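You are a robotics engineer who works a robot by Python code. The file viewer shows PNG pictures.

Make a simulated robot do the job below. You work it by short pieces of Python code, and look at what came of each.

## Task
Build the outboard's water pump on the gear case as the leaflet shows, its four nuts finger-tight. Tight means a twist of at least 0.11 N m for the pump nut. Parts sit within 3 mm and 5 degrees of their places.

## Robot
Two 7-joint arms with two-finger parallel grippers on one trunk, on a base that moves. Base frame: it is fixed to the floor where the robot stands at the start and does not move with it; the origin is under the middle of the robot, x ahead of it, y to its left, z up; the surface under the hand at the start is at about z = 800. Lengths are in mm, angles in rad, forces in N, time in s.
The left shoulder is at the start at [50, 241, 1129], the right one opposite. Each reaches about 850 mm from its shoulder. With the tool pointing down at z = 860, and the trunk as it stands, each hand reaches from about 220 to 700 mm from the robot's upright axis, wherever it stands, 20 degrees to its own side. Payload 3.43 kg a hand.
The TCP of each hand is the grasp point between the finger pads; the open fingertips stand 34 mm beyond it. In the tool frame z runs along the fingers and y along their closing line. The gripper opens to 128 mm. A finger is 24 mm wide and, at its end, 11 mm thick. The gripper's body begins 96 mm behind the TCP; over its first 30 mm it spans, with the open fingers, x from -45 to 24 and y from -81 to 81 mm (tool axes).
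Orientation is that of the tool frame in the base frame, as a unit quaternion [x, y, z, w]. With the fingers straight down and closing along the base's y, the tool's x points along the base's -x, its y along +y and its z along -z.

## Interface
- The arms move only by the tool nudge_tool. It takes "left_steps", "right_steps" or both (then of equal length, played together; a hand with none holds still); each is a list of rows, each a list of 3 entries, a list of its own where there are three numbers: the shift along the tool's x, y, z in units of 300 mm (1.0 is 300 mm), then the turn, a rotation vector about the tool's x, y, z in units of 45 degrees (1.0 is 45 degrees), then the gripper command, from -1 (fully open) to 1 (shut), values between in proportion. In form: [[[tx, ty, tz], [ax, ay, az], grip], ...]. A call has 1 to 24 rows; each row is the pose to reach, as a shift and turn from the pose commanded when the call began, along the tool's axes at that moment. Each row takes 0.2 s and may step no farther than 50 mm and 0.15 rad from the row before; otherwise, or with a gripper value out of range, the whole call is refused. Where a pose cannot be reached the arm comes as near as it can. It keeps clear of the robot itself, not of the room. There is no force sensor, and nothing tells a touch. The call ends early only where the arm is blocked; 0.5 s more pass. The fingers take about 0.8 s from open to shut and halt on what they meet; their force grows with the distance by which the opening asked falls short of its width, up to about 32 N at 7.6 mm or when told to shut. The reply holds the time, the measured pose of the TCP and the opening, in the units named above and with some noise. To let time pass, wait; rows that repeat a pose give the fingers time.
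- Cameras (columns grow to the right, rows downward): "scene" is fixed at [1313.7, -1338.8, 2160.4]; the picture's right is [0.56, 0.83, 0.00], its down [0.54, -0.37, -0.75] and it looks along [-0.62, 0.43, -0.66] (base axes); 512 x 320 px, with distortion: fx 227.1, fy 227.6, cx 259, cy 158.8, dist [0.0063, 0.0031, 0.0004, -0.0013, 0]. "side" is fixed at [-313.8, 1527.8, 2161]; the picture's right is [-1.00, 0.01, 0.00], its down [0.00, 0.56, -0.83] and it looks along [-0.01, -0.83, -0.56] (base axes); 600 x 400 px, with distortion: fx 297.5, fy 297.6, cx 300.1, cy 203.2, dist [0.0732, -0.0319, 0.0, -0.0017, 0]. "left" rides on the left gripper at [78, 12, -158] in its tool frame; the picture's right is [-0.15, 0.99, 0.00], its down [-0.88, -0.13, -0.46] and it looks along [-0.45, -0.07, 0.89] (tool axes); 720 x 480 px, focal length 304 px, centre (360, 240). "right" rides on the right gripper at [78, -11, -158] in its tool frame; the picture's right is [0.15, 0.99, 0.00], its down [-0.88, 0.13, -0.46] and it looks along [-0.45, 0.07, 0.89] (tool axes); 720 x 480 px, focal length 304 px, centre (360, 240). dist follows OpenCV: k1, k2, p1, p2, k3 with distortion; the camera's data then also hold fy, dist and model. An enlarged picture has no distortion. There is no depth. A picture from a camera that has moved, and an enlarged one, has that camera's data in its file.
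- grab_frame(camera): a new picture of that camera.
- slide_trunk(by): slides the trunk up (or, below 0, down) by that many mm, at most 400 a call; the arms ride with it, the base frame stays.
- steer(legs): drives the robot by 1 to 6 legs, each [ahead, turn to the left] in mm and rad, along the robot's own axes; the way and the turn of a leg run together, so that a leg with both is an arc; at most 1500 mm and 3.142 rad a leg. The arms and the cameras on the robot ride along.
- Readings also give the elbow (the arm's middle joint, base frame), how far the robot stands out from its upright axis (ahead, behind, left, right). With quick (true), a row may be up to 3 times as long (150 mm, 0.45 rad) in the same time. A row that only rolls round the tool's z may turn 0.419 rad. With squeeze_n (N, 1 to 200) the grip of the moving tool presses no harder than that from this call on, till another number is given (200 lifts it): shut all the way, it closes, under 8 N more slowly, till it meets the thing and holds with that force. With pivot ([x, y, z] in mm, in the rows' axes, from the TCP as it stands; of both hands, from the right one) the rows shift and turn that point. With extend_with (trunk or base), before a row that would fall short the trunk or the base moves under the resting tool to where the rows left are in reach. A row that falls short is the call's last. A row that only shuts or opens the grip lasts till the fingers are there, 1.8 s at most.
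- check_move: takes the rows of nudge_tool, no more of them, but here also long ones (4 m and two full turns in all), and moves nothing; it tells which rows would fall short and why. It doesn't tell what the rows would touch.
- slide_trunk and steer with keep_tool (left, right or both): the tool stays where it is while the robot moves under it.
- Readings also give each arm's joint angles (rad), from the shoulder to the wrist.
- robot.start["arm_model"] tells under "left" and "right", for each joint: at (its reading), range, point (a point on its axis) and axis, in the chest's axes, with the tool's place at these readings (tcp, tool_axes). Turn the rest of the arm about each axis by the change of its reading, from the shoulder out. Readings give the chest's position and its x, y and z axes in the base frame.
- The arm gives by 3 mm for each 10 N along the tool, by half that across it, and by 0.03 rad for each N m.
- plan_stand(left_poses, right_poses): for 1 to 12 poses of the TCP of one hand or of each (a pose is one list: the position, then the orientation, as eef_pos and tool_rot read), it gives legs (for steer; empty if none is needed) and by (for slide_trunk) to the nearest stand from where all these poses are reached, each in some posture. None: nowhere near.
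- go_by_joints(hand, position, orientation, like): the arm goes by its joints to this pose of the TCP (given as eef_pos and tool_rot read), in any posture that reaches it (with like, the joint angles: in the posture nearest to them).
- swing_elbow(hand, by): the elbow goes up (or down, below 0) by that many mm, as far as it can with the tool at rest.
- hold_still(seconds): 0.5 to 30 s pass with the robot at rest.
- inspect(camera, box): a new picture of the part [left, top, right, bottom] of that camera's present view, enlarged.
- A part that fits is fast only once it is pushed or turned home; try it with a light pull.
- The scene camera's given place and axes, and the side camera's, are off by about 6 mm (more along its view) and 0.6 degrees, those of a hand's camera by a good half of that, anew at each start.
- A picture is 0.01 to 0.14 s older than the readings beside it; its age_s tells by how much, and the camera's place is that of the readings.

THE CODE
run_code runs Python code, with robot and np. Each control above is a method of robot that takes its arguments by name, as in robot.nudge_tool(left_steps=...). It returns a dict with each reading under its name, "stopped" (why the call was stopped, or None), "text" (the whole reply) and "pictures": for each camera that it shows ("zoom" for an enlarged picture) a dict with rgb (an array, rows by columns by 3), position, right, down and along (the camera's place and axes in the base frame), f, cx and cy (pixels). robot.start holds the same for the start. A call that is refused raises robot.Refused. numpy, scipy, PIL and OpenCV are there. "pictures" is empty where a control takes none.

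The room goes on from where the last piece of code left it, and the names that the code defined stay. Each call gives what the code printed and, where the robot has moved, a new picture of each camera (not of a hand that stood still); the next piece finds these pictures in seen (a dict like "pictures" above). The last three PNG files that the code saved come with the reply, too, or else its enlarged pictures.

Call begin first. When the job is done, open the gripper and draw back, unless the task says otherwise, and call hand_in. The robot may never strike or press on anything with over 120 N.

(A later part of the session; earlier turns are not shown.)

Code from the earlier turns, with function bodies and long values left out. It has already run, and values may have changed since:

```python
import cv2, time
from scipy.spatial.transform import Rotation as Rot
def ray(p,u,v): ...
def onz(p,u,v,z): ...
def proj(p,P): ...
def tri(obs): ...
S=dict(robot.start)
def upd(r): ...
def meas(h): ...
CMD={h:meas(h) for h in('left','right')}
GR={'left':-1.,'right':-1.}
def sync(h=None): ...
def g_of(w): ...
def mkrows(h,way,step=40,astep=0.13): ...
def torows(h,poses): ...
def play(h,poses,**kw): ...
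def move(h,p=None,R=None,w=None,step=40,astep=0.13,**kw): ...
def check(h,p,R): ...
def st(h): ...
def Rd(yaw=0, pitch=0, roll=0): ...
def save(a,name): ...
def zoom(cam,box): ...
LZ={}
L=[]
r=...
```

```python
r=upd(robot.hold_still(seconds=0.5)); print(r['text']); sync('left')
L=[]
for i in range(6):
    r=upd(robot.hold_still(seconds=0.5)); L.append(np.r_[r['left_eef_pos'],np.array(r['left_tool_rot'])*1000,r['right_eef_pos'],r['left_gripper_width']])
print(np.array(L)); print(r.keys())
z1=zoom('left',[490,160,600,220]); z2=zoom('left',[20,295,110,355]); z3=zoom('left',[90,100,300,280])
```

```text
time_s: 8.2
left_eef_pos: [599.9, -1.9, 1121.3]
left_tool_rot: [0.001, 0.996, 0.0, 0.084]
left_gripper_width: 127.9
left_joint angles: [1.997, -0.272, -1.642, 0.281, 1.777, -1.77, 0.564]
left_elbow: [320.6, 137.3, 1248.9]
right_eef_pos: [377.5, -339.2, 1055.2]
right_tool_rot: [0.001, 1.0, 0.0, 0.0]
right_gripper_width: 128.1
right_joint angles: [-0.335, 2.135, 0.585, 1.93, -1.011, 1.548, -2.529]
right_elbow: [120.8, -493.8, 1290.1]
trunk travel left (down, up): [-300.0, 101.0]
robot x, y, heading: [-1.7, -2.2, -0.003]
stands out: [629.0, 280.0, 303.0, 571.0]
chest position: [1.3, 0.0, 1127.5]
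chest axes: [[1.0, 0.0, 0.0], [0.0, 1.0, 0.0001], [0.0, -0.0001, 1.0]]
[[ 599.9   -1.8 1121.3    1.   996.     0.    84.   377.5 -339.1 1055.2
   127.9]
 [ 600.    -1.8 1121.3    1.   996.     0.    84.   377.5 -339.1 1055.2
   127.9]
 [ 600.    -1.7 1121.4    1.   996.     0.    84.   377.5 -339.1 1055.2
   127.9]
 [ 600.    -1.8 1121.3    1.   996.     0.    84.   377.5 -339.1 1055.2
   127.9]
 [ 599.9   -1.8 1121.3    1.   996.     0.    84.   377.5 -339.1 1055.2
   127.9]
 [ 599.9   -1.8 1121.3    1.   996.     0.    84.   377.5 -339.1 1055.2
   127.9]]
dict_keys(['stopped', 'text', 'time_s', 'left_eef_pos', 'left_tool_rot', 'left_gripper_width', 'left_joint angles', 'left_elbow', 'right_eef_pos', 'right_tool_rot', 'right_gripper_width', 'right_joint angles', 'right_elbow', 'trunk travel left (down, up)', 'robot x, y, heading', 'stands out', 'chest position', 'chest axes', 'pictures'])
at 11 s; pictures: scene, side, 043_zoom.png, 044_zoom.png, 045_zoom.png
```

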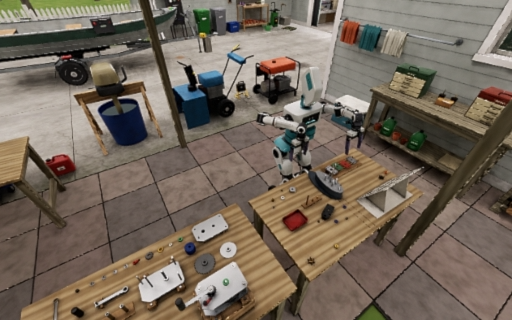

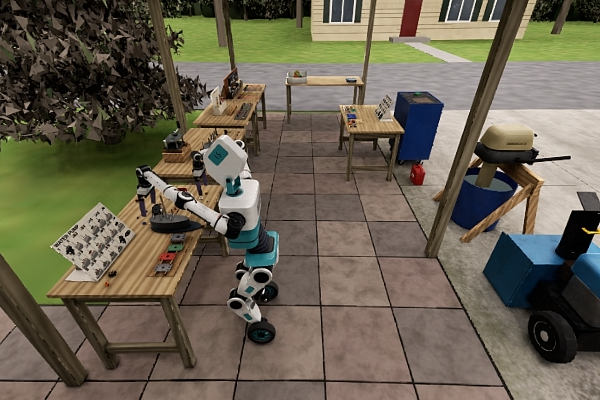

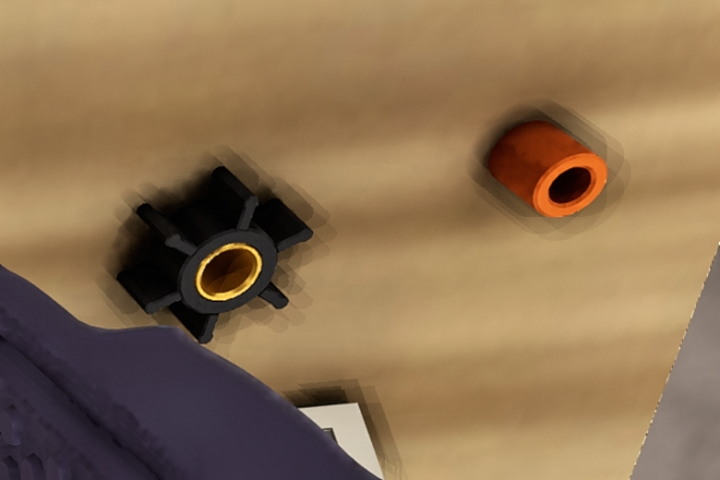

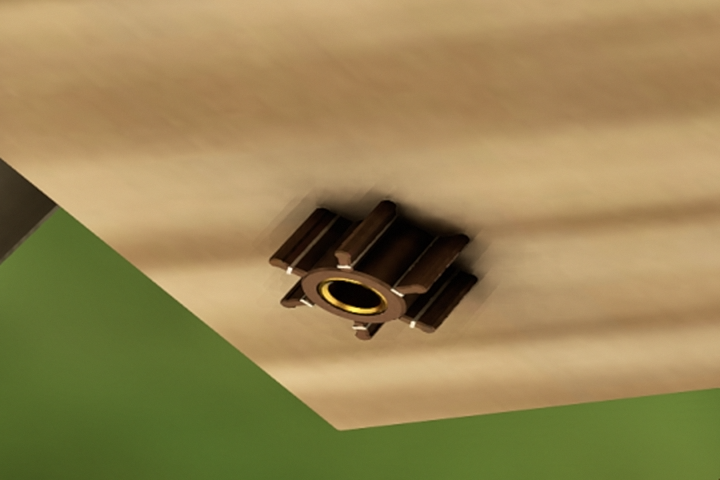

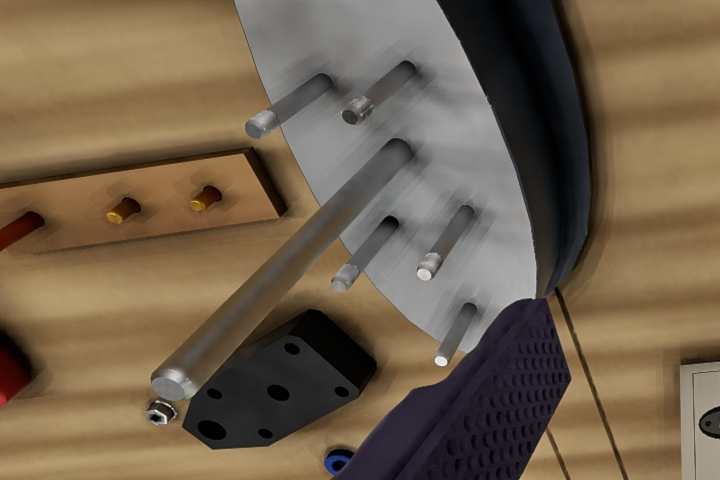

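```python
AM=robot.start['arm_model']
def fk(h,q,full=False):
    m=AM[h]; R=np.eye(3); t=np.zeros(3); pts=[];axs=[]
    for i in range(7):
        a=np.array(m['axis'][i]); a=a/np.linalg.norm(a); c=np.array(m['point'][i])
        pts.append(R@c+t); axs.append(R@a)
        Ri=Rot.from_rotvec(a*(q[i]-m['at'][i])).as_matrix()
        t=t+R@(c-Ri@c); R=R@Ri
    p=R@np.array(m['tcp'])+t; Rt=R@np.array(m['tool_axes']).T
    return (p,Rt,np.array(pts),np.array(axs)) if full else (p,Rt)
def chest(): return np.array(S['chest position']),np.array(S['chest axes']).T
for h in('left','right'):
    p,Rt=fk(h,S[h+'_joint angles']); c,C=chest(); print(C@p+c,S[h+'_eef_pos'])
def play(h,poses,**kw):
    r=None
    while poses:
        n=min(24,len(poses))
        for i in range(n):
            if (CMD[h][1].inv()*poses[i][1]).magnitude()>2.9: n=max(1,i);break
        ch,poses=poses[:n],poses[n:]
        r=upd(robot.nudge_tool(**{h+'_steps':torows(h,ch)},**kw))
        GR[h]=ch[-1][2]
        extra=[l for l in r['text'].split('\n') if l.split(':')[0] not in r]
        if extra: print('MSG',extra)
        if r.get('stopped') or any('short' in l for l in extra):
            upd(robot.hold_still(seconds=0.5)); sync(h); raise RuntimeError('move ended early: '+str(r.get('stopped'))+str(extra))
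        CMD[h]=(ch[-1][0],ch[-1][1])
    return r
def settle(t=0.5): return upd(robot.hold_still(seconds=t))
def grab(c): return robot.grab_frame(camera=c)['pictures'][c]
CAL={'left':[],'right':[]}
def calshot(h):
    settle(); p=grab(h); p['tool']=meas(h); CAL[h].append(p); return p
move('left',[540,110,1000],Rd(0,0)); p=calshot('left'); st('left')
```

```text
[ 602.34   -1.84 1120.53] [599.9, -1.8, 1121.3]
[ 380.51 -338.77 1055.55] [377.5, -339.1, 1055.2]
left t 13.3 pos [538.3 109.8 999.2] err [-1.7 -0.2 -0.8] rot err deg [0. 0. 0.] w 127.9 q [1.859, 0.354, -1.695, 1.253, 1.834, -1.635, 0.89]
at 13 s; pictures: scene, left, side
```

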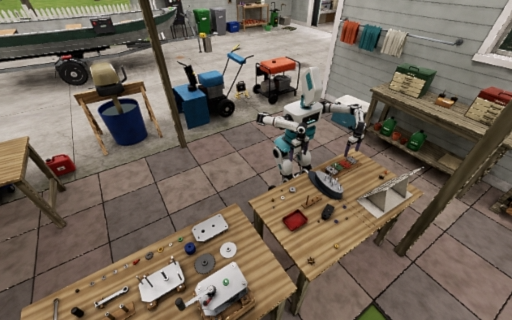

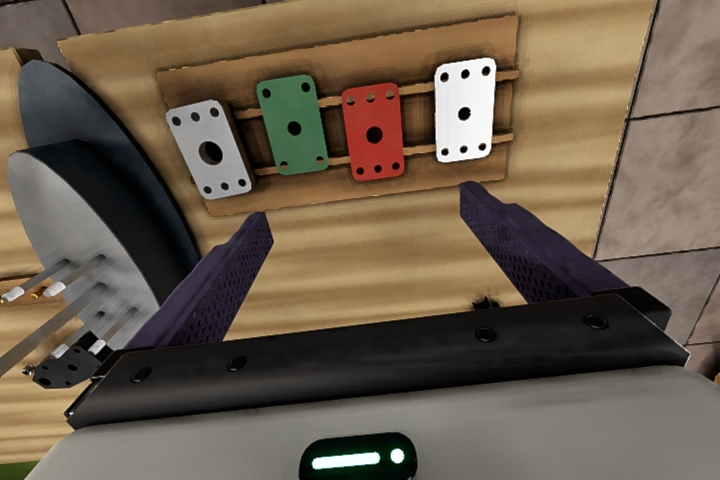

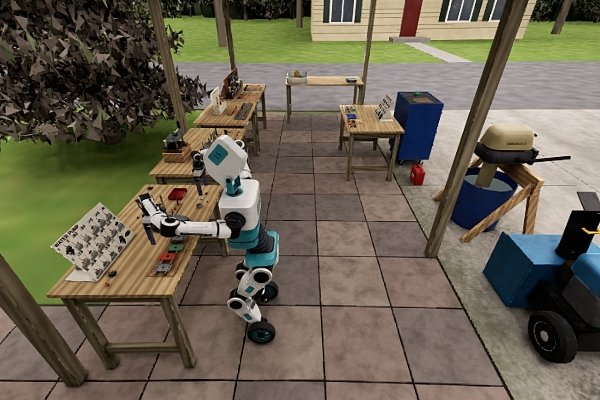

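```python
z=zoom('left',[330,45,510,190]); print({k:v for k,v in z.items() if k!='rgb'}); print({k:v for k,v in p.items() if k!='rgb'})
z2=zoom('left',[155,65,345,205])
np.set_printoptions(precision=3,suppress=True)
```

```text
{'position': array([ 461.2,  121.5, 1157.8]), 'right': array([ 0.15,  0.99, -0.  ]), 'down': array([ 0.88, -0.13,  0.46]), 'along': array([ 0.45, -0.07, -0.89]), 'f': 1005.1, 'cx': 161.4, 'cy': 645.5, 'age_s': 0.033}
{'position': array([ 461.2,  121.5, 1157.8]), 'right': array([ 0.15,  0.99, -0.  ]), 'down': array([ 0.88, -0.13,  0.46]), 'along': array([ 0.45, -0.07, -0.89]), 'f': 303.6, 'cx': 360.0, 'cy': 240.0, 'age_s': 0.033, 'tool': (array([538.3, 109.8, 999.2]), Rotation.from_matrix(array([[-1.,  0.,  0.],
                            [ 0.,  1.,  0.],
                            [ 0.,  0., -1.]])))}
at 13 s; pictures: 051_zoom.png, 052_zoom.png
```

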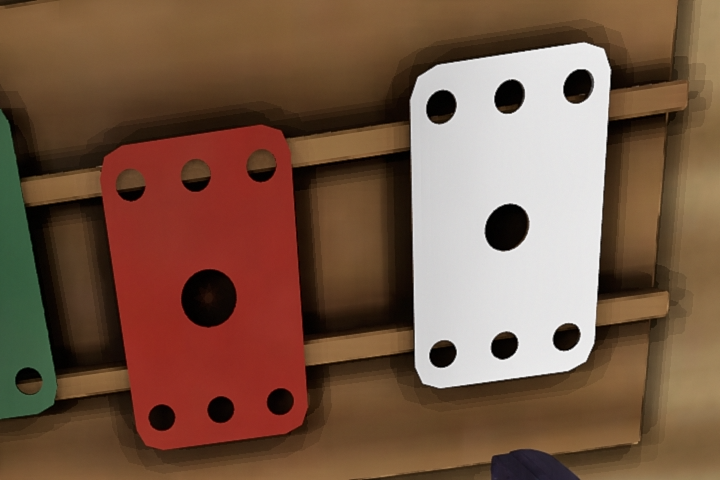

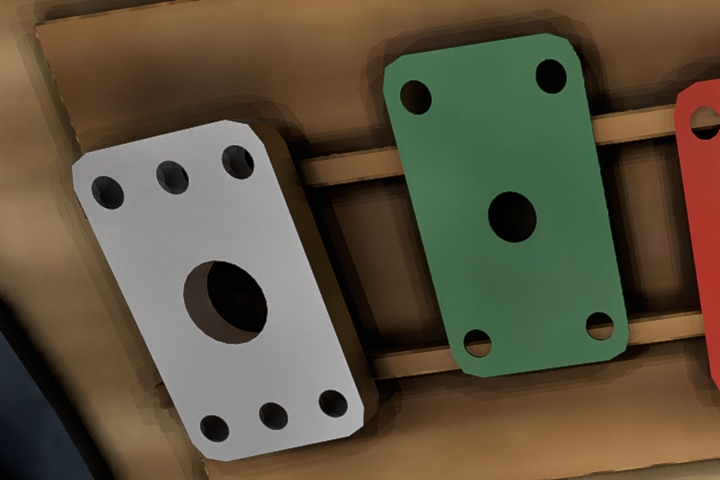

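```python
def camR(p): 
    M=np.array([p['right'],p['down'],p['along']],float).T
    U,_,Vt=np.linalg.svd(M); return U@Vt
MOUNT={}
def nominal(h,p,tool):
    t,R=tool; return R.inv().apply(p['position']-t),R.inv()*Rot.from_matrix(camR(p))
for h in('left','right'):
    pp=robot.start['pictures'][h]
    MOUNT[h]=nominal(h,pp,(np.array(robot.start[h+'_eef_pos']),Rot.from_quat(robot.start[h+'_tool_rot']))); print(MOUNT[h][0],MOUNT[h][1].as_matrix().T)
print(nominal('left',p,p['tool'])[0],nominal('left',p,p['tool'])[1].as_matrix().T)
def lookpose(h,T,R,d,px=(360,130)):
    m,Rm=MOUNT[h]; v=np.array([(px[0]-360)/303.6,(px[1]-240)/303.6,1]); v/=np.linalg.norm(v)
    return np.array(T,float)-(R*Rm).apply(v)*d-R.apply(m)
W=onz(z,507,227,830); print(W, onz(z2,225,302,845))
views=[(0,0,0,290),(45,0,0,300),(90,0,0,300),(-45,0,0,300),(-80,10,0,320),(0,35,0,300),(30,20,20,310),(-20,20,-25,310),(0,-15,0,320)]
for y,pi,ro,d in views:
    R=Rd(y,pi,ro); t=lookpose('left',W,R,d); print(t,check('left',t,R))
```

```text
[  77.6     11.179 -160.523] [[-0.146  0.989 -0.003]
 [-0.88  -0.132 -0.455]
 [-0.451 -0.064  0.89 ]]
[  75.476  -11.851 -158.3  ] [[ 0.146  0.989  0.   ]
 [-0.881  0.13  -0.455]
 [-0.451  0.066  0.89 ]]
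[  77.1   11.7 -158.6] [[-0.146  0.989  0.001]
 [-0.88  -0.13  -0.456]
 [-0.451 -0.067  0.89 ]]
[502.237 220.723 830.   ] [500.282 -36.94  845.   ]
[543.837 213.851 957.202] every row is in reach
[535.529 244.506 967.123] every row is in reach
[508.961 261.081 967.123] every row is in reach
[526.021 187.431 967.123] every row is in reach
[497.653 209.716 991.159] every row is in reach
[456.646 213.999 965.473] every row is in reach
[522.044 166.951 971.11 ] every row is in reach
[512.27  276.862 971.221] every row is in reach
[579.448 214.296 971.815] every row is in reach
at 13 s; pictures: scene, side
```

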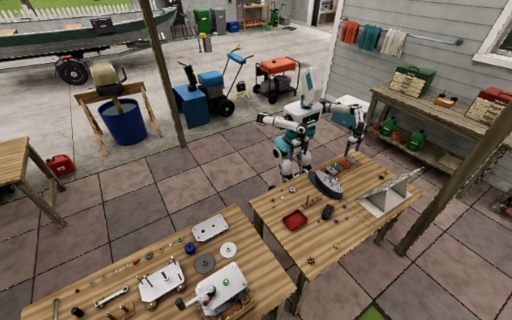

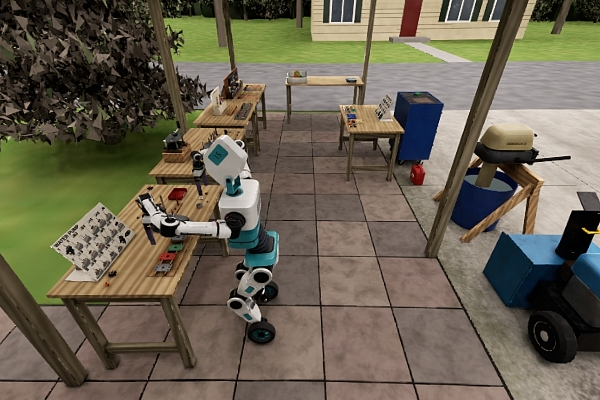

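```python
def zoom_at(h,P,half_mm,p=None):
    p=grab(h) if p is None else p
    uv=proj(p,P); d=(np.array(P)-p['position'])@p['along']; r=max(40,half_mm*303.6/d)
    u=np.clip(uv[0],1.5*r,720-1.5*r); v=np.clip(uv[1],r,480-r)
    return zoom(h,[max(0,u-1.5*r),max(0,v-r),min(720,u+1.5*r),min(480,v+r)])
def shot(h,P,half):
    settle(); z=zoom_at(h,P,half); z['tool']=meas(h); z['cmd']=CMD[h]; z['q']=S[h+'_joint angles']; z['chest']=chest(); return z
def ortho(p,c,half,res=0.2,up=0):
    # top-down view at height c[2]; picture up = base x turned by 'up' deg
    hx,hy=(half,half) if np.isscalar(half) else half
    nu,nv=int(2*hy/res),int(2*hx/res)
    a=np.radians(up); ex=np.array([np.cos(a),np.sin(a),0]); ey=np.array([-np.sin(a),np.cos(a),0])
    U,V=np.meshgrid(np.arange(nu)+.5,np.arange(nv)+.5)
    toW=lambda u,v: np.array(c,float)+np.multiply.outer(hx-np.asarray(v)*res,ex)+np.multiply.outer(hy-np.asarray(u)*res,ey)
    uv=proj(p,toW(U,V)).astype(np.float32)-0.5
    return cv2.remap(p['rgb'],uv[...,0],uv[...,1],cv2.INTER_LINEAR),toW
CAL={'left':[],'right':[]}
for y,pi,ro,d in views:
    R=Rd(y,pi,ro); t=lookpose('left',W,R,d); move('left',t,R); zz=shot('left',W,75); CAL['left'].append(zz)
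    print('read-cmd',zz['tool'][0]-t,'mount by read',nominal('left',zz,zz['tool'])[0],'by cmd',nominal('left',zz,zz['cmd'])[0])
ims=[ortho(zz,W,(70,50),0.4)[0] for zz in CAL['left']]
save(np.vstack([np.hstack(ims[:5]),np.hstack(ims[5:]+[ims[0]*0])]),'o.png')
```

```text
read-cmd [1.263 0.649 1.198] mount by read [  77.3    9.7 -159. ] by cmd [  76.037   10.349 -160.198]
read-cmd [-0.129 -0.706 -0.223] mount by read [  75.735   11.725 -159.749] by cmd [  76.604   11.542 -159.377]
read-cmd [ 0.339 -1.381  0.577] mount by read [  76.183   11.56  -158.233] by cmd [  77.581   11.561 -158.777]
read-cmd [ 0.779 -0.531 -0.623] mount by read [  77.046   12.389 -159.633] by cmd [  76.431   12.338 -158.877]
read-cmd [ 0.047 -1.016  0.341] mount by read [  78.579   12.02  -157.774] by cmd [  76.697   11.615 -158.365]
read-cmd [ 2.354 -0.199  0.927] mount by read [  78.772   11.506 -157.713] by cmd [  76.074   10.301 -157.31 ]
read-cmd [ 0.056 -0.751 -0.51 ] mount by read [  76.261   10.756 -158.872] by cmd [  76.34     9.73  -158.969]
read-cmd [1.43  0.238 0.279] mount by read [  77.901   10.976 -159.322] by cmd [  77.071   11.123 -159.287]
read-cmd [ 0.552 -0.096  0.285] mount by read [  77.638   11.711 -158.862] by cmd [  76.469   11.504 -159.632]
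at 37 s; pictures: scene, left, side, o.png
```

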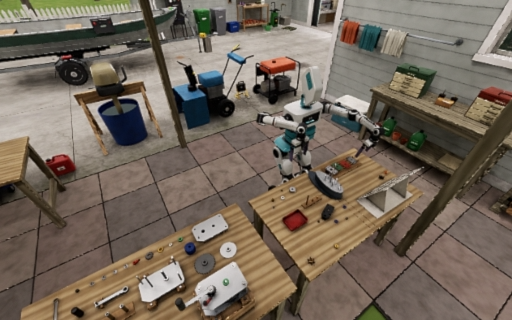

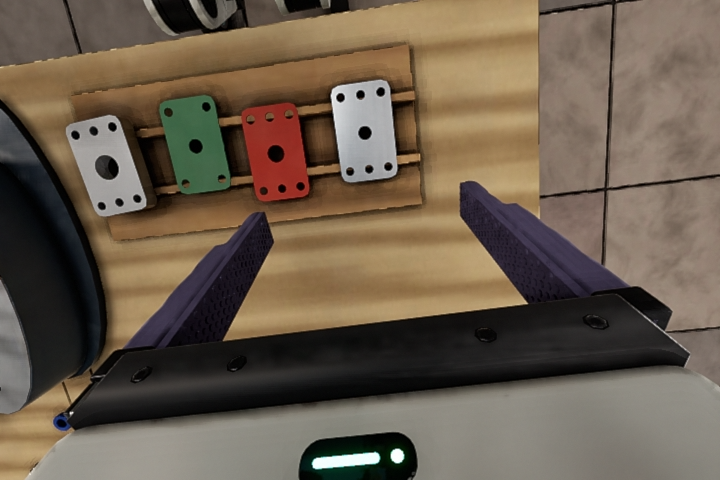

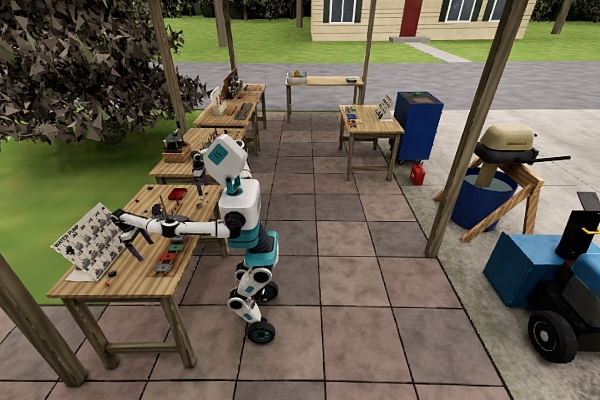

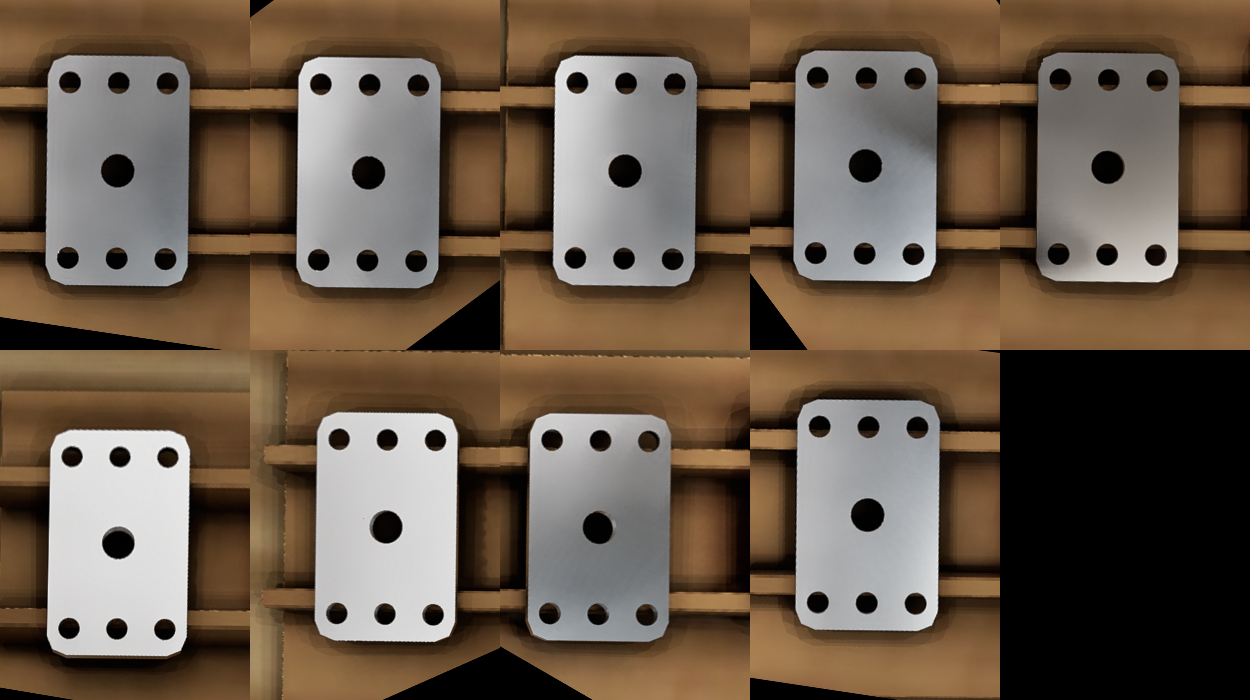

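```python
from scipy.optimize import least_squares
from scipy import ndimage as ndi
def samp(p,P):
    uv=proj(p,P)-0.5
    return np.stack([ndi.map_coordinates(p['rgb'][...,k].astype(float),[uv[...,1],uv[...,0]],order=1,mode='nearest') for k in range(3)],-1)
def circfit(xy,r=None):
    c=xy.mean(0); r0=np.linalg.norm(xy-c,axis=1).mean()
    f=(lambda x: np.linalg.norm(xy-x[:2],axis=1)-x[2]) if r is None else (lambda x: np.r_[np.linalg.norm(xy-x[:2],axis=1)-r,x[2]-r])
    s=least_squares(f,[*c,r0],loss='cauchy',f_scale=0.15); return s.x,np.median(np.abs(s.fun))
def findcirc(p,c,r,tol=1.5,it=3,frm='out',thr=None,ang=None,fixr=False):
    # circle edge in the level plane through c; 'out': first edge met coming from outside, 'in': from inside, 'max': strongest
    c=np.array(c,float); A=np.radians(np.arange(0,360,5) if ang is None else ang); D=np.stack([np.cos(A),np.sin(A),0*A],1); r0=r
    for i in range(it):
        rr=np.arange(max(0.2,r-tol),r+tol,0.05)
        I=ndi.gaussian_filter1d(samp(p,c+D[:,None]*rr[None,:,None]),2.5,axis=1,mode='nearest')
        G=np.linalg.norm(np.gradient(I,axis=1),axis=2); pts=[]
        for k in range(len(A)):
            g=G[k]; m=g.max(); pk=[j for j in range(1,len(g)-1) if g[j]>=g[j-1] and g[j]>g[j+1] and g[j]>(0.3 if thr is None else thr)*m]
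            if not pk: continue
            j=pk[-1] if frm=='out' else pk[0] if frm=='in' else max(pk,key=lambda j:g[j])
            pts.append(c[:2]+D[k,:2]*rr[j])
        x,res=circfit(np.array(pts),r0 if fixr else None); c[:2]=x[:2]; r=x[2]; tol=max(0.8,tol*0.7)
    return c,r,res
obs=[]
for i,zz in enumerate(CAL['left']):
    im,toW=ortho(zz,W,(20,20),0.2); g=im.mean(2); m=g<45
    lab,n=ndi.label(m); k=np.argmax(np.bincount(lab.ravel())[1:])+1; v,u=ndi.center_of_mass(lab==k); c0=toW(u+.5,v+.5)
    row=[]
    for dx,dy,r in [(0,0,6.7)]+[(a*35.2,b*19.6-a*0.4,4.3) for a in(1,-1) for b in (1,0,-1)]:
        c,rr,res=findcirc(zz,c0+[dx,dy,0],r,2.0); row.append((c,rr,res)); 
    obs.append([proj(zz,c) for c,_,_ in row]); print(i,row[0][0],[round(x[1],2) for x in row],round(max(x[2] for x in row),2))
obs=np.array(obs)
def campose(zz,src,x):
    if src=='cam': t,R=zz['position'],Rot.from_matrix(camR(zz))
    else:
        t0,R0=zz[src]; t=t0+R0.apply([77.5,11.5,-158.5]); R=R0*MOUNT['left'][1]
    return t+R.apply(x[:3]),R*Rot.from_rotvec(x[3:6])
def resid(x,src,C,obs):
    P=x[6:].reshape(-1,3); out=[]
    for zz,o in zip(C,obs):
        t,R=campose(zz,src,x); q=R.inv().apply(P-t)
        out.append((q[:,:2]/q[:,2:]-(o-[zz['cx'],zz['cy']])/zz['f'])*q[:,2:])
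    return np.array(out).ravel()
P0=np.array([onz(CAL['left'][0],*uv,830) for uv in obs[0]])
for src in('cam','tool','cmd'):
    s=least_squares(resid,np.r_[np.zeros(6),P0.ravel()],args=(src,CAL['left'],obs))
    print(src,'rms',np.sqrt((s.fun**2).mean()),s.x[:3],np.degrees(s.x[3:6]),s.x[6:9]); print(s.fun.reshape(9,7,2).mean(1).T)
    if src=='cam': sL=s
print(sL.x[6:].reshape(-1,3))
```

```text
0 [503.913 223.636 830.   ] [np.float64(6.66), np.float64(4.35), np.float64(4.35), np.float64(4.38), np.float64(4.36), np.float64(4.37), np.float64(4.37)] 0.03
1 [503.104 223.299 830.   ] [np.float64(6.66), np.float64(4.33), np.float64(4.35), np.float64(4.36), np.float64(4.35), np.float64(4.36), np.float64(4.37)] 0.04
2 [503.786 220.681 830.   ] [np.float64(6.64), np.float64(4.33), np.float64(4.35), np.float64(4.35), np.float64(4.32), np.float64(4.34), np.float64(4.35)] 0.03
3 [505.878 224.525 830.   ] [np.float64(6.66), np.float64(4.36), np.float64(4.36), np.float64(4.37), np.float64(4.37), np.float64(4.37), np.float64(4.36)] 0.03
4 [505.347 227.503 830.   ] [np.float64(6.64), np.float64(4.36), np.float64(4.35), np.float64(4.36), np.float64(4.36), np.float64(4.34), np.float64(4.32)] 0.03
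5 [495.113 223.358 830.   ] [np.float64(6.52), np.float64(4.17), np.float64(4.17), np.float64(4.18), np.float64(4.24), np.float64(4.24), np.float64(4.25)] 0.04
6 [501.441 216.308 830.   ] [np.float64(6.6), np.float64(4.26), np.float64(4.25), np.float64(4.25), np.float64(4.29), np.float64(4.3), np.float64(4.29)] 0.05
7 [501.294 230.92  830.   ] [np.float64(6.67), np.float64(4.31), np.float64(4.3), np.float64(4.34), np.float64(4.36), np.float64(4.37), np.float64(4.36)] 0.06
8 [506.213 223.666 830.   ] [np.float64(6.68), np.float64(4.36), np.float64(4.37), np.float64(4.37), np.float64(4.37), np.float64(4.38), np.float64(4.36)] 0.03
cam rms 0.4365969753962912 [ -5.27  -12.33    5.094] [-1.897  0.311  1.492] [505.279 222.465 818.429]
[[ 0.258 -0.826 -0.114 -0.67   0.265  0.328  0.073  0.632  0.054]
 [ 0.032 -0.495  0.386 -0.473  0.699 -0.06   0.191 -0.101 -0.181]]
tool rms 0.5734362673293828 [-11.473 -18.196  32.128] [-1.552  2.157 -0.323] [504.884 221.841 821.333]
[[-0.924  0.075  0.535  0.604  0.655 -0.092  0.372 -0.683 -0.543]
 [-0.259  0.765  0.196 -0.146 -0.293 -1.149  0.412  0.457  0.016]]
cmd rms 0.3349729408013568 [  2.603 -15.062  48.638] [ 0.37  -2.404  3.724] [503.986 222.427 820.903]
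[[-0.476  0.202  0.143  0.082 -0.122  0.269 -0.266  0.235 -0.066]
 [-0.062  0.367 -0.074 -0.098 -0.176 -0.139 -0.266  0.634 -0.187]]
[[505.279 222.465 818.429]
 [541.431 241.057 819.003]
 [540.795 221.301 818.913]
 [540.137 201.549 818.879]
 [470.472 243.358 818.043]
 [469.84  223.634 817.931]
 [469.207 203.911 817.859]]
at 37 s; pictures: none, as the robot has not moved
```

```python
W=np.array([504.5,222.3,820.5])
views2=[(0,0,0,250,(360,250)),(0,0,0,430,(360,250)),(0,10,0,380,(150,110)),(0,10,0,380,(570,100)),(0,25,0,260,(360,55)),(60,25,0,270,(360,250)),(-60,25,0,280,(360,250)),(90,20,0,380,(360,55)),(0,40,0,280,(360,240))]
for y,pi,ro,d,px in views2:
    R=Rd(y,pi,ro); t=lookpose('left',W,R,d,px); c=check('left',t,R); print(t,c)
```

```text
[462.155 228.076 878.668] every row is in reach
[ 375.794  240.283 1036.126] every row is in reach
[560.981 414.926 993.031] every row is in reach
[511.029  11.983 984.413] every row is in reach
[550.291 207.404 950.819] every row is in reach
[458.798 157.406 867.123] every row is in reach
[467.716 301.633 873.024] every row is in reach
[ 521.111  246.576 1061.779] every row is in reach
[410.156 228.906 857.184] every row is in reach
at 37 s; pictures: scene, side
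```

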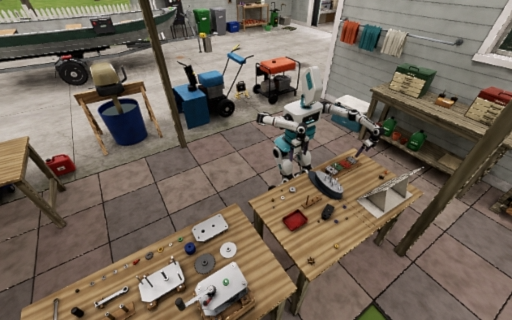

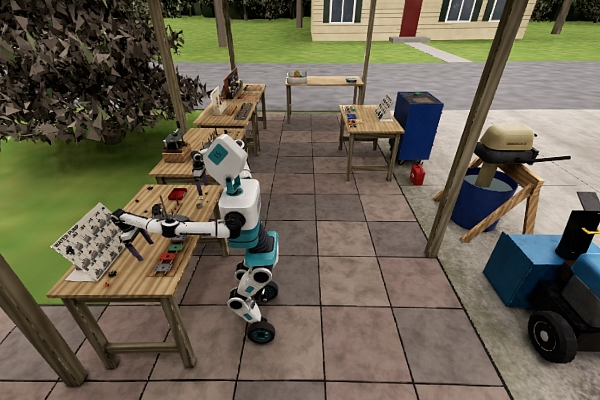

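```python
views2=[(0,0,0,275,(360,250)),(0,0,0,430,(360,250)),(0,10,0,380,(150,110)),(0,10,0,380,(570,100)),(0,25,0,260,(360,55)),(60,25,0,320,(360,250)),(90,20,0,380,(360,55)),(-60,25,0,320,(360,250)),(0,40,0,370,(360,240))]
def holes7(zz,W):
    im,toW=ortho(zz,W,(16,16),0.2); g=im.mean(2); m=g<40
    lab,n=ndi.label(m); k=np.argmax(np.bincount(lab.ravel())[1:])+1; v,u=ndi.center_of_mass(lab==k); c0=toW(u+.5,v+.5)
    c0,_,_=findcirc(zz,c0,6.7,2.5)
    row=[findcirc(zz,c0+[dx,dy,0],r,1.6) for dx,dy,r in [(0,0,6.7)]+[(a*35.5,b*19.7-a*1.1,4.4) for a in(1,-1) for b in (1,0,-1)]]
    print(row[0][0],np.array([x[1] for x in row]),round(max(x[2] for x in row),2))
    return [proj(zz,c) for c,_,_ in row]
for y,pi,ro,d,px in views2:
    R=Rd(y,pi,ro); t=lookpose('left',W,R,d,px); assert t[2]>890,t
    move('left',t,R); CAL['left'].append(shot('left',W,70))
obs=np.array([holes7(zz,W) for zz in CAL['left']])
for src in('cam','tool','cmd'):
    f=lambda x: np.r_[resid(x,src,CAL['left'],obs)/(0.5*np.sqrt(7)),x[:3]/3,x[3:6]/0.006]
    s=least_squares(f,np.r_[np.zeros(6),P0.ravel()]); e=resid(s.x,src,CAL['left'],obs)
    print(src,'rms',np.sqrt((e**2).mean()),s.x[:3],np.degrees(s.x[3:6]),s.x[6:9]); print(np.round(e.reshape(-1,7,2).mean(1).T,1))
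move('left',[480,200,1000],Rd(0,0))
```

```text
[505.1   223.618 820.5  ] [6.875 4.491 4.499 4.518 4.509 4.514 4.524] 0.05
[504.062 224.092 820.5  ] [6.874 4.472 4.498 4.497 4.491 4.5   4.512] 0.05
[503.994 221.875 820.5  ] [6.855 4.468 4.49  4.496 4.459 4.486 4.492] 0.05
[506.683 223.703 820.5  ] [6.882 4.499 4.505 4.503 4.509 4.511 4.501] 0.05
[505.785 224.819 820.5  ] [6.854 4.497 4.49  4.499 4.49  4.484 4.459] 0.05
[503.33  223.316 820.5  ] [6.803 4.354 4.344 4.358 4.426 4.428 4.433] 0.05
[503.793 221.849 820.5  ] [6.842 4.417 4.41  4.414 4.445 4.45  4.448] 0.05
[504.207 224.741 820.5  ] [6.935 4.481 4.47  4.505 4.527 4.534 4.52 ] 0.06
[504.982 223.595 820.5  ] [6.881 4.491 4.502 4.504 4.5   4.506 4.495] 0.05
[504.928 224.31  820.5  ] [6.866 4.413 4.403 4.404 4.484 4.5   4.5  ] 0.05
[505.536 223.753 820.5  ] [6.857 4.431 4.414 4.435 4.473 4.486 4.483] 0.05
[504.884 220.022 820.5  ] [7.01  4.557 4.566 4.59  4.564 4.578 4.586] 0.05
[503.174 224.016 820.5  ] [6.811 4.419 4.401 4.402 4.464 4.459 4.44 ] 0.05
[504.309 224.576 820.5  ] [6.915 4.471 4.468 4.465 6.839 7.056 3.916] 0.2
[504.231 224.278 820.5  ] [6.95  4.521 4.514 4.507 4.499 4.513 4.503] 0.05
[505.181 222.259 820.5  ] [6.856 4.455 4.464 4.489 4.455 4.469 4.498] 0.04
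[506.959 221.454 820.5  ] [6.962 4.501 4.518 4.52  4.567 4.558 4.579] 0.05
[507.584 222.688 820.5  ] [6.867 4.487 4.449 4.463 4.426 4.433 4.418] 0.06
cam rms 0.5820716933780841 [-3.261 -0.683  3.383] [0.012 0.348 0.396] [505.067 222.859 819.909]
[[ 0.2 -0.8 -0.2 -1.  -0.1  0.5  0.7  0.  -0.   0.3 -0.1  0.5  0.  -0.7
  -0.2  0.1  0.2  0.2]
 [-0.5 -0.5  0.6 -0.9  1.3  0.5  0.8  0.6 -0.1  0.9  0.3 -0.2  0.4 -0.8
   0.1 -0.9 -0.7 -0.9]]
tool rms 0.5580230707206291 [-3.43  -0.235  2.555] [-0.12   0.123  0.347] [505.166 222.244 820.426]
[[-1.4 -0.1  0.3  0.4  0.9 -0.4  0.5 -0.8 -0.1  0.4 -0.7  0.4  0.2  0.7
  -0.9  0.7  0.2 -0.4]
 [-0.6  0.8  0.3 -0.4 -0.2 -1.1  0.7  0.6  0.3 -0.  -0.1  0.3 -0.7 -0.1
   0.   0.1  0.4 -0.2]]
cmd rms 3.6064023401030854 [-2.134 -1.388  3.983] [-0.113 -0.287  0.753] [504.496 222.999 818.684]
[[  0.1   0.5   0.2   0.7   0.2   1.2  -0.1   1.1  -0.1  -0.    1.8   2.2
    2.5   0.2   2.   -0.7   1.3 -12.9]
 [  0.4   0.8   0.1   0.   -0.6  -0.2  -0.6   1.1   0.1  -1.   -1.1   0.5
   -2.1  -1.2   0.8   0.4  -0.4   3.1]]
at 62 s; pictures: scene, left, side, 137_zoom.png, 141_zoom.png, 145_zoom.png
```

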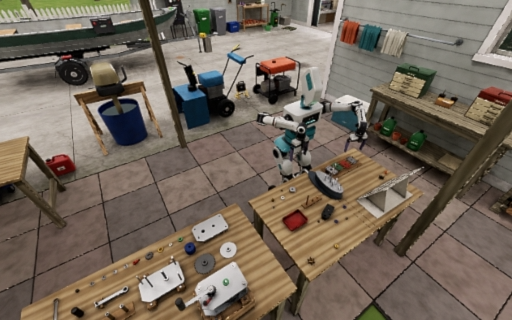

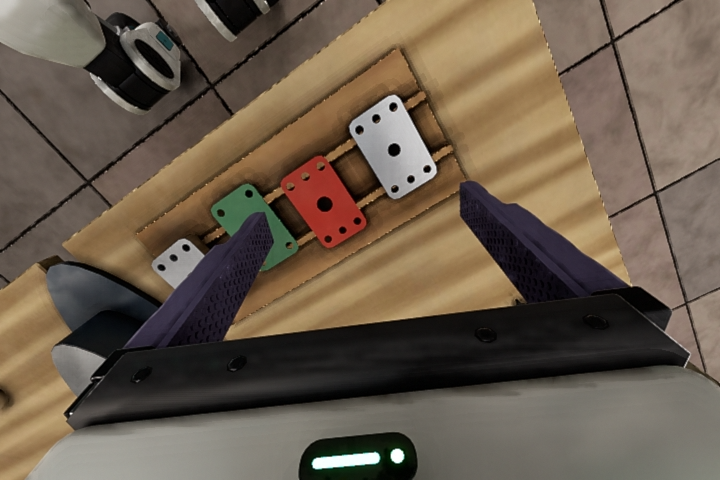

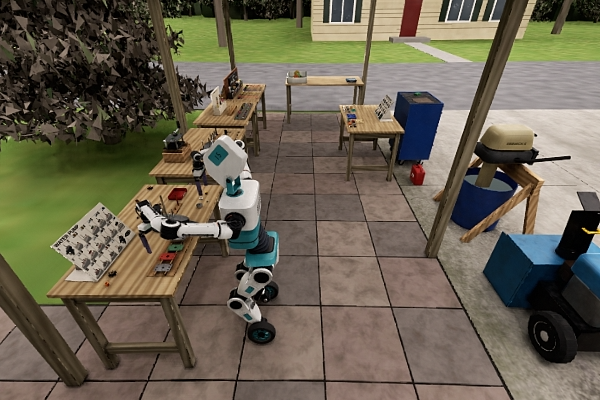

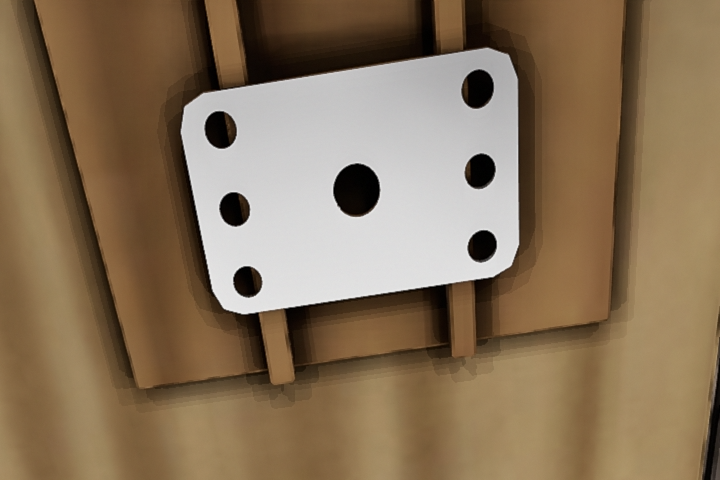

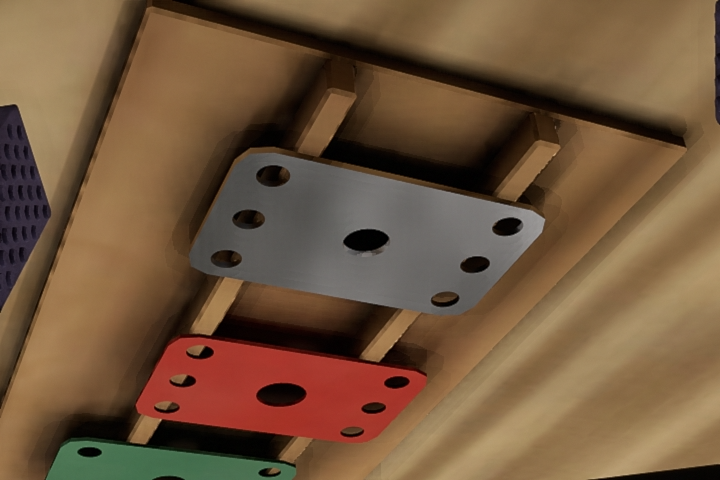

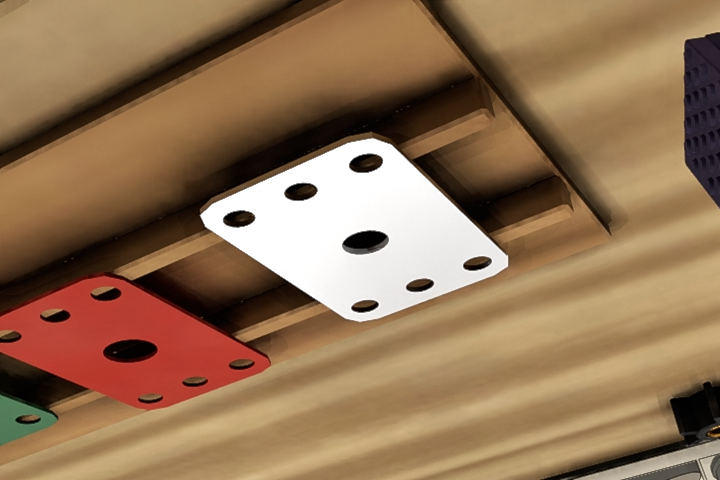

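```python
settle(); st('left')
for zz in CAL['left'][8:]:
    print(zz['tool'][0]-zz['cmd'][0],np.degrees((zz['tool'][1]*zz['cmd'][1].inv()).as_rotvec()),zz['q'],zz['chest'][0])
```

```text
left t 62.0 pos [514.2 172.  984.5] err [ 34.2 -28.  -15.5] rot err deg [  3.234   5.544 -24.485] w 127.9 q [1.937, 0.468, -1.857, 1.356, 1.923, -1.644, 0.407]
[ 0.552 -0.096  0.285] [-0.054  0.288  0.469] [1.731, 0.234, -1.737, 0.576, 1.855, -1.881, 0.358] [   0.2    0.9 1131.5]
[-0.76  -1.871 -0.637] [-0.115 -0.     0.344] [1.761, 0.859, -1.796, 1.848, 1.669, -1.459, 0.976] [  -0.9   -0.7 1130.4]
[ 0.706 -0.683 -1.926] [-0.115  0.115  0.458] [2.039, 0.986, -1.641, 2.033, 1.948, -1.74, 1.077] [   0.3   -0.5 1129.7]
[-0.581 -0.926 -1.531] [0.228 0.016 0.02 ] [1.878, 0.977, -1.731, 1.297, 1.653, -1.543, 0.312] [   0.3   -0.5 1126.5]
[ 1.471 -0.183 -0.213] [0.228 0.016 0.02 ] [1.854, 0.202, -1.684, 1.426, 1.689, -1.499, 1.211] [   0.7   -0.  1131.2]
[ 0.409 -0.204  0.381] [-0.025  0.178  0.112] [1.843, 0.794, -1.803, 1.824, 1.365, -1.267, 1.079] [   0.8   -0.1 1127. ]
[ 0.152  1.035 -0.225] [ 0.163 -0.15   0.164] [1.745, 0.347, -1.817, 1.876, 1.429, -1.71, 2.557] [  -0.9   -0.  1127.3]
[ 1.089 -0.676 -2.279] [ 0.204 -0.16  -0.028] [2.093, 0.478, -1.915, 1.349, 1.784, -1.843, 2.334] [   0.1   -0.4 1130.1]
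[ 0.725 -1.059 -1.325] [-0.147  0.027  0.226] [1.901, 1.356, -2.002, 1.864, 1.862, -1.082, -0.632] [  -0.3    0.5 1127.1]
[52.641 40.177  2.732] [  3.424   5.82  -24.953] [1.848, 1.587, -2.018, 2.512, 1.08, -0.988, 0.606] [  -0.3    0.5 1127.1]
at 62 s; pictures: scene, side
```

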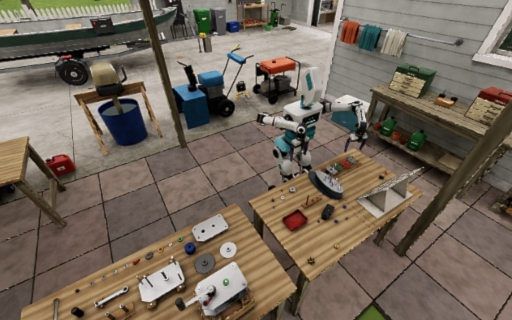

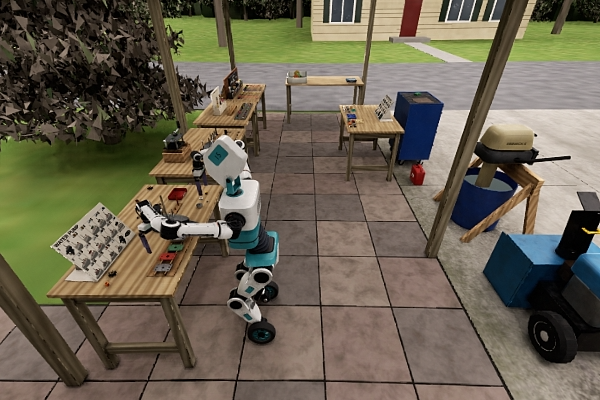

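```python
KNOWN=set(robot.start.keys())|{'taken'}
NS={'left':1,'right':1}
def sync(h=None):
    for k in([h] if h else ['left','right']): CMD[k]=meas(k); NS[k]=1
def fuse(h):
    p,R=meas(h); pc,Rc=CMD[h]; NS[h]+=1; k=max(0.2,1/NS[h])
    CMD[h]=(pc+k*(p-pc),Rot.from_rotvec(k*(R*Rc.inv()).as_rotvec())*Rc)
def play(h,poses,chk=True,tol=8,**kw):
    r=None
    while poses:
        n=min(24,len(poses))
        for i in range(n):
            if (CMD[h][1].inv()*poses[i][1]).magnitude()>2.9: n=max(1,i);break
        ch,poses=poses[:n],poses[n:]
        rows=torows(h,ch)
        if chk:
            t=robot.check_move(**{h+'_steps':rows})['text']
            if 'every row is in reach' not in t: raise RuntimeError('not in reach: '+t)
        r=upd(robot.nudge_tool(**{h+'_steps':rows},**kw))
        GR[h]=ch[-1][2]; CMD[h]=(ch[-1][0],ch[-1][1])
        extra={k:v for k,v in r.items() if k not in KNOWN}
        if extra: print('MSG',extra)
        p,R=meas(h); e=np.linalg.norm(p-CMD[h][0]); a=np.degrees((R*CMD[h][1].inv()).magnitude())
        if r.get('stopped') or e>tol or a>4:
            settle(); st(h); sync(h); raise RuntimeError('move ended off its aim: %s %.1f mm %.1f deg'%(r.get('stopped'),e,a))
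    return r
sync('left')
C=CAL['left']; ok=np.ones((18,7),bool); ok[13,4:]=False
# true tool pose per view is free, tied to the reading, the camera's reported pose and (first 17) the command
m0=np.mean([nominal('left',zz,zz['tool'])[0] for zz in C],0); Rm0=Rot.concatenate([nominal('left',zz,zz['tool'])[1] for zz in C]).mean(); print(m0,Rm0.as_matrix().T)
print('rot spread deg',np.std([np.degrees((Rm0.inv()*nominal('left',zz,zz['tool'])[1]).as_rotvec()) for zz in C],0))
def full(x,C,obs,ok,ncmd,m0,Rm0,parts=False):
    n=len(C); dm=x[:6]; E=x[6:12]; D=x[12:12+6*n].reshape(n,6); P=x[12+6*n:].reshape(-1,3); o1=[];o2=[];o3=[];o4=[]
    for i,zz in enumerate(C):
        t0,R0=zz['tool']; t=t0+D[i,:3]; R=Rot.from_rotvec(D[i,3:])*R0
        tc=t+R.apply(m0+dm[:3]); Rc=R*Rm0*Rot.from_rotvec(dm[3:]); q=Rc.inv().apply(P-tc)
        o1.append((((q[:,:2]/q[:,2:]-(obs[i]-[zz['cx'],zz['cy']])/zz['f'])*q[:,2:])*ok[i][:,None]).ravel())
        o2.append(D[i]); o3.append(np.r_[t+R.apply(m0)-zz['position'],(R*Rm0*Rot.from_matrix(camR(zz)).inv()).as_rotvec()])
        if i<ncmd:
            RE=Rot.from_rotvec(E[3:]); o4.append(np.r_[t-(RE.apply(zz['cmd'][0]-P[0])+P[0]+E[:3]),(R*(RE*zz['cmd'][1]).inv()).as_rotvec()])
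    o1,o2,o3,o4=map(np.array,(o1,o2,o3,o4))
    if parts: return o1,o2,o3,o4
    w=np.array([.6,.6,.6,.0012,.0012,.0012])
    return np.r_[o1.ravel()/0.05,(o2/w).ravel(),(o3/w).ravel(),(o4/(w*[1,1,1,2,2,2])).ravel(),dm[:3]/3,dm[3:]/0.006]
s=least_squares(full,np.r_[np.zeros(12+6*18),P0.ravel()],args=(C,obs,ok,17,m0,Rm0),x_scale='jac')
o=full(s.x,C,obs,ok,17,m0,Rm0,True)
print('mount',s.x[:3],np.degrees(s.x[3:6]),'E',s.x[6:9],np.degrees(s.x[9:12])); sd=np.sqrt(np.diag(np.linalg.inv(s.jac.T@s.jac)))[:6]; print('sd',sd[:3],np.degrees(sd[3:]))
print(o[0].std()); 
for k in o[1:]: print(k[:,:3].std(0),np.degrees(k[:,3:].std(0)))
PW=s.x[12+108:].reshape(-1,3); print(PW); print(np.linalg.norm(PW[1]-PW[3]),np.linalg.norm(PW[1]-PW[4]))
NOM={'left':(m0,Rm0)}; MOUNT['left']=(m0+s.x[:3],Rm0*Rot.from_rotvec(s.x[3:6]))
```

```text
[  77.235   11.495 -158.887] [[-0.146  0.989 -0.   ]
 [-0.88  -0.13  -0.456]
 [-0.451 -0.066  0.89 ]]
rot spread deg [0.078 0.094 0.077]
mount [-0.133 -3.401  3.216] [-0.041  0.294  0.424] E [ 0.618 -0.238 -0.313] [ 0.026 -0.004  0.158]
sd [0.282 0.256 0.439] [0.043 0.048 0.043]
0.012228089261634262
[0.44  0.591 0.487] [0.034 0.048 0.066]
[0.378 0.366 0.527] [0.049 0.043 0.041]
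[0.418 0.454 0.729] [0.126 0.094 0.131]
[[505.104 222.468 819.81 ]
 [541.349 241.838 819.754]
 [541.025 221.88  819.743]
 [540.695 201.92  819.722]
 [469.517 243.017 819.827]
 [469.194 223.056 819.81 ]
 [468.869 203.099 819.786]]
39.92356884141376 71.84173063562275
at 62 s; pictures: none, as the robot has not moved
```

```python
def fixcam(h,z,tool=None):
    # corrected camera pose from the best estimate of the tool's pose
    m0,Rm0=NOM[h]
    Rc=Rot.from_matrix(camR(z))*Rm0.inv(); tc=z['position']-Rc.apply(m0)
    t,R=meas(h); tt=(t+tc)/2; RR=Rot.concatenate([R,Rc]).mean()
    z=dict(z); z['read']=(tt,RR); z['cmd']=CMD[h]
    if tool=='fuse':
        pc,Rcm=CMD[h]; NS[h]+=1; k=max(0.25,1/NS[h])
        CMD[h]=(pc+k*(tt-pc),Rot.from_rotvec(k*(RR*Rcm.inv()).as_rotvec())*Rcm); z['cmd']=CMD[h]
        tt=0.5*tt+0.5*CMD[h][0]
    return setcam(h,z,tt,RR)
def setcam(h,z,tt,RR):
    z=dict(z); m,Rm=MOUNT[h]; M=(RR*Rm).as_matrix()
    z.update(position=tt+RR.apply(m),right=M[:,0],down=M[:,1],along=M[:,2],tool=(tt,RR),hand=h); return z
def look(h,P=None,half=60,free=True,wait=True):
    if wait: settle()
    p=fixcam(h,grab(h),'fuse' if free else None)
    if P is None: return p
    return rezoom(p,P,half)
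def rezoom(p,P,half):
    h=p['hand']; z=zoom_at(h,P,half,p); z=setcam(h,z,*p['tool']); z['cmd']=p['cmd']; z['read']=p['read']; return z
def blank(): save(np.zeros((8,8,3),np.uint8),'none.png')
G=np.array([650,-170,900.])
R=Rd(-50,35); t=lookpose('left',G+[0,0,40],R,400,(360,140)); print(t,check('left',t,R))
move('left',[480,150,1060],Rd(-25,10)); move('left',t,R); g1=look('left',G+[0,0,40],130); st('left')
```

```text
[ 568.148  -75.524 1144.791] every row is in reach
MSG {"left joints allow a turn about the tool's z of": [3.665, -2.793]}
MSG {"left joints allow a turn about the tool's z of": [3.142, -3.142]}
left t 65.5 pos [ 567.   -76.6 1140.1] err [-0.386 -0.652 -2.77 ] rot err deg [-0.011 -0.001 -0.021] w 127.9 q [2.005, 0.178, -1.553, 1.22, 1.819, -1.204, 0.222]
at 65 s; pictures: scene, left, side, 157_zoom.png
```

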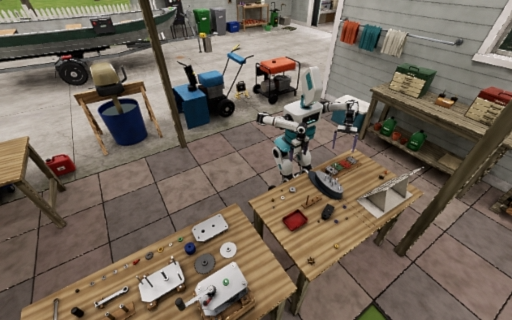

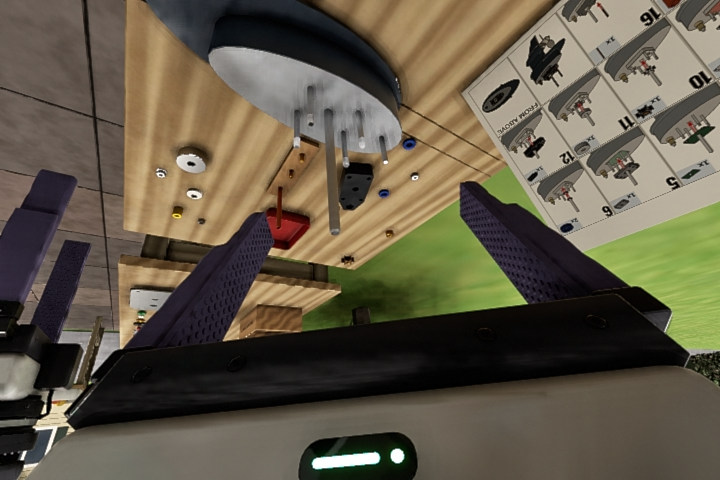

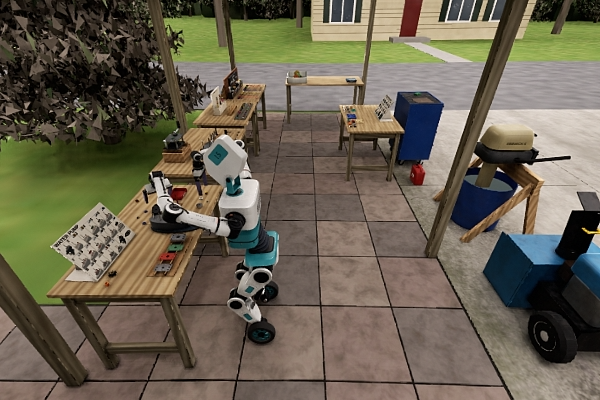

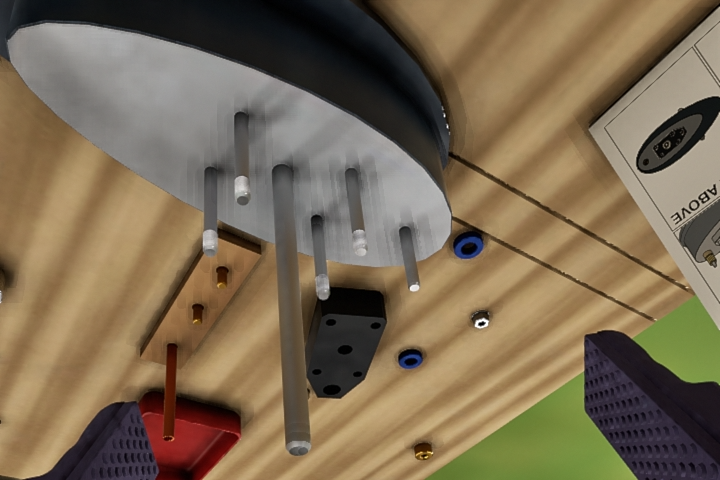

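```python
KNOWN|={h+" joints allow a turn about the tool's z of" for h in('left','right')}
R=Rd(-85,55); t=lookpose('left',G+[0,0,40],R,360,(360,130)); print(t,check('left',t,R))
move('left',[560,20,1130],Rd(-60,45)); move('left',t,R); g2=look('left',G+[0,0,40],125); st('left')
```

```text
[ 633.041  -24.075 1081.456] every row is in reach
left t 68.3 pos [ 631.2  -26.1 1081.5] err [-1.409 -1.483  0.09 ] rot err deg [ 0.072  0.054 -0.078] w 127.9 q [1.604, 0.25, -1.258, 0.808, 2.145, -1.248, -0.977]
at 68 s; pictures: scene, left, side, 166_zoom.png
```

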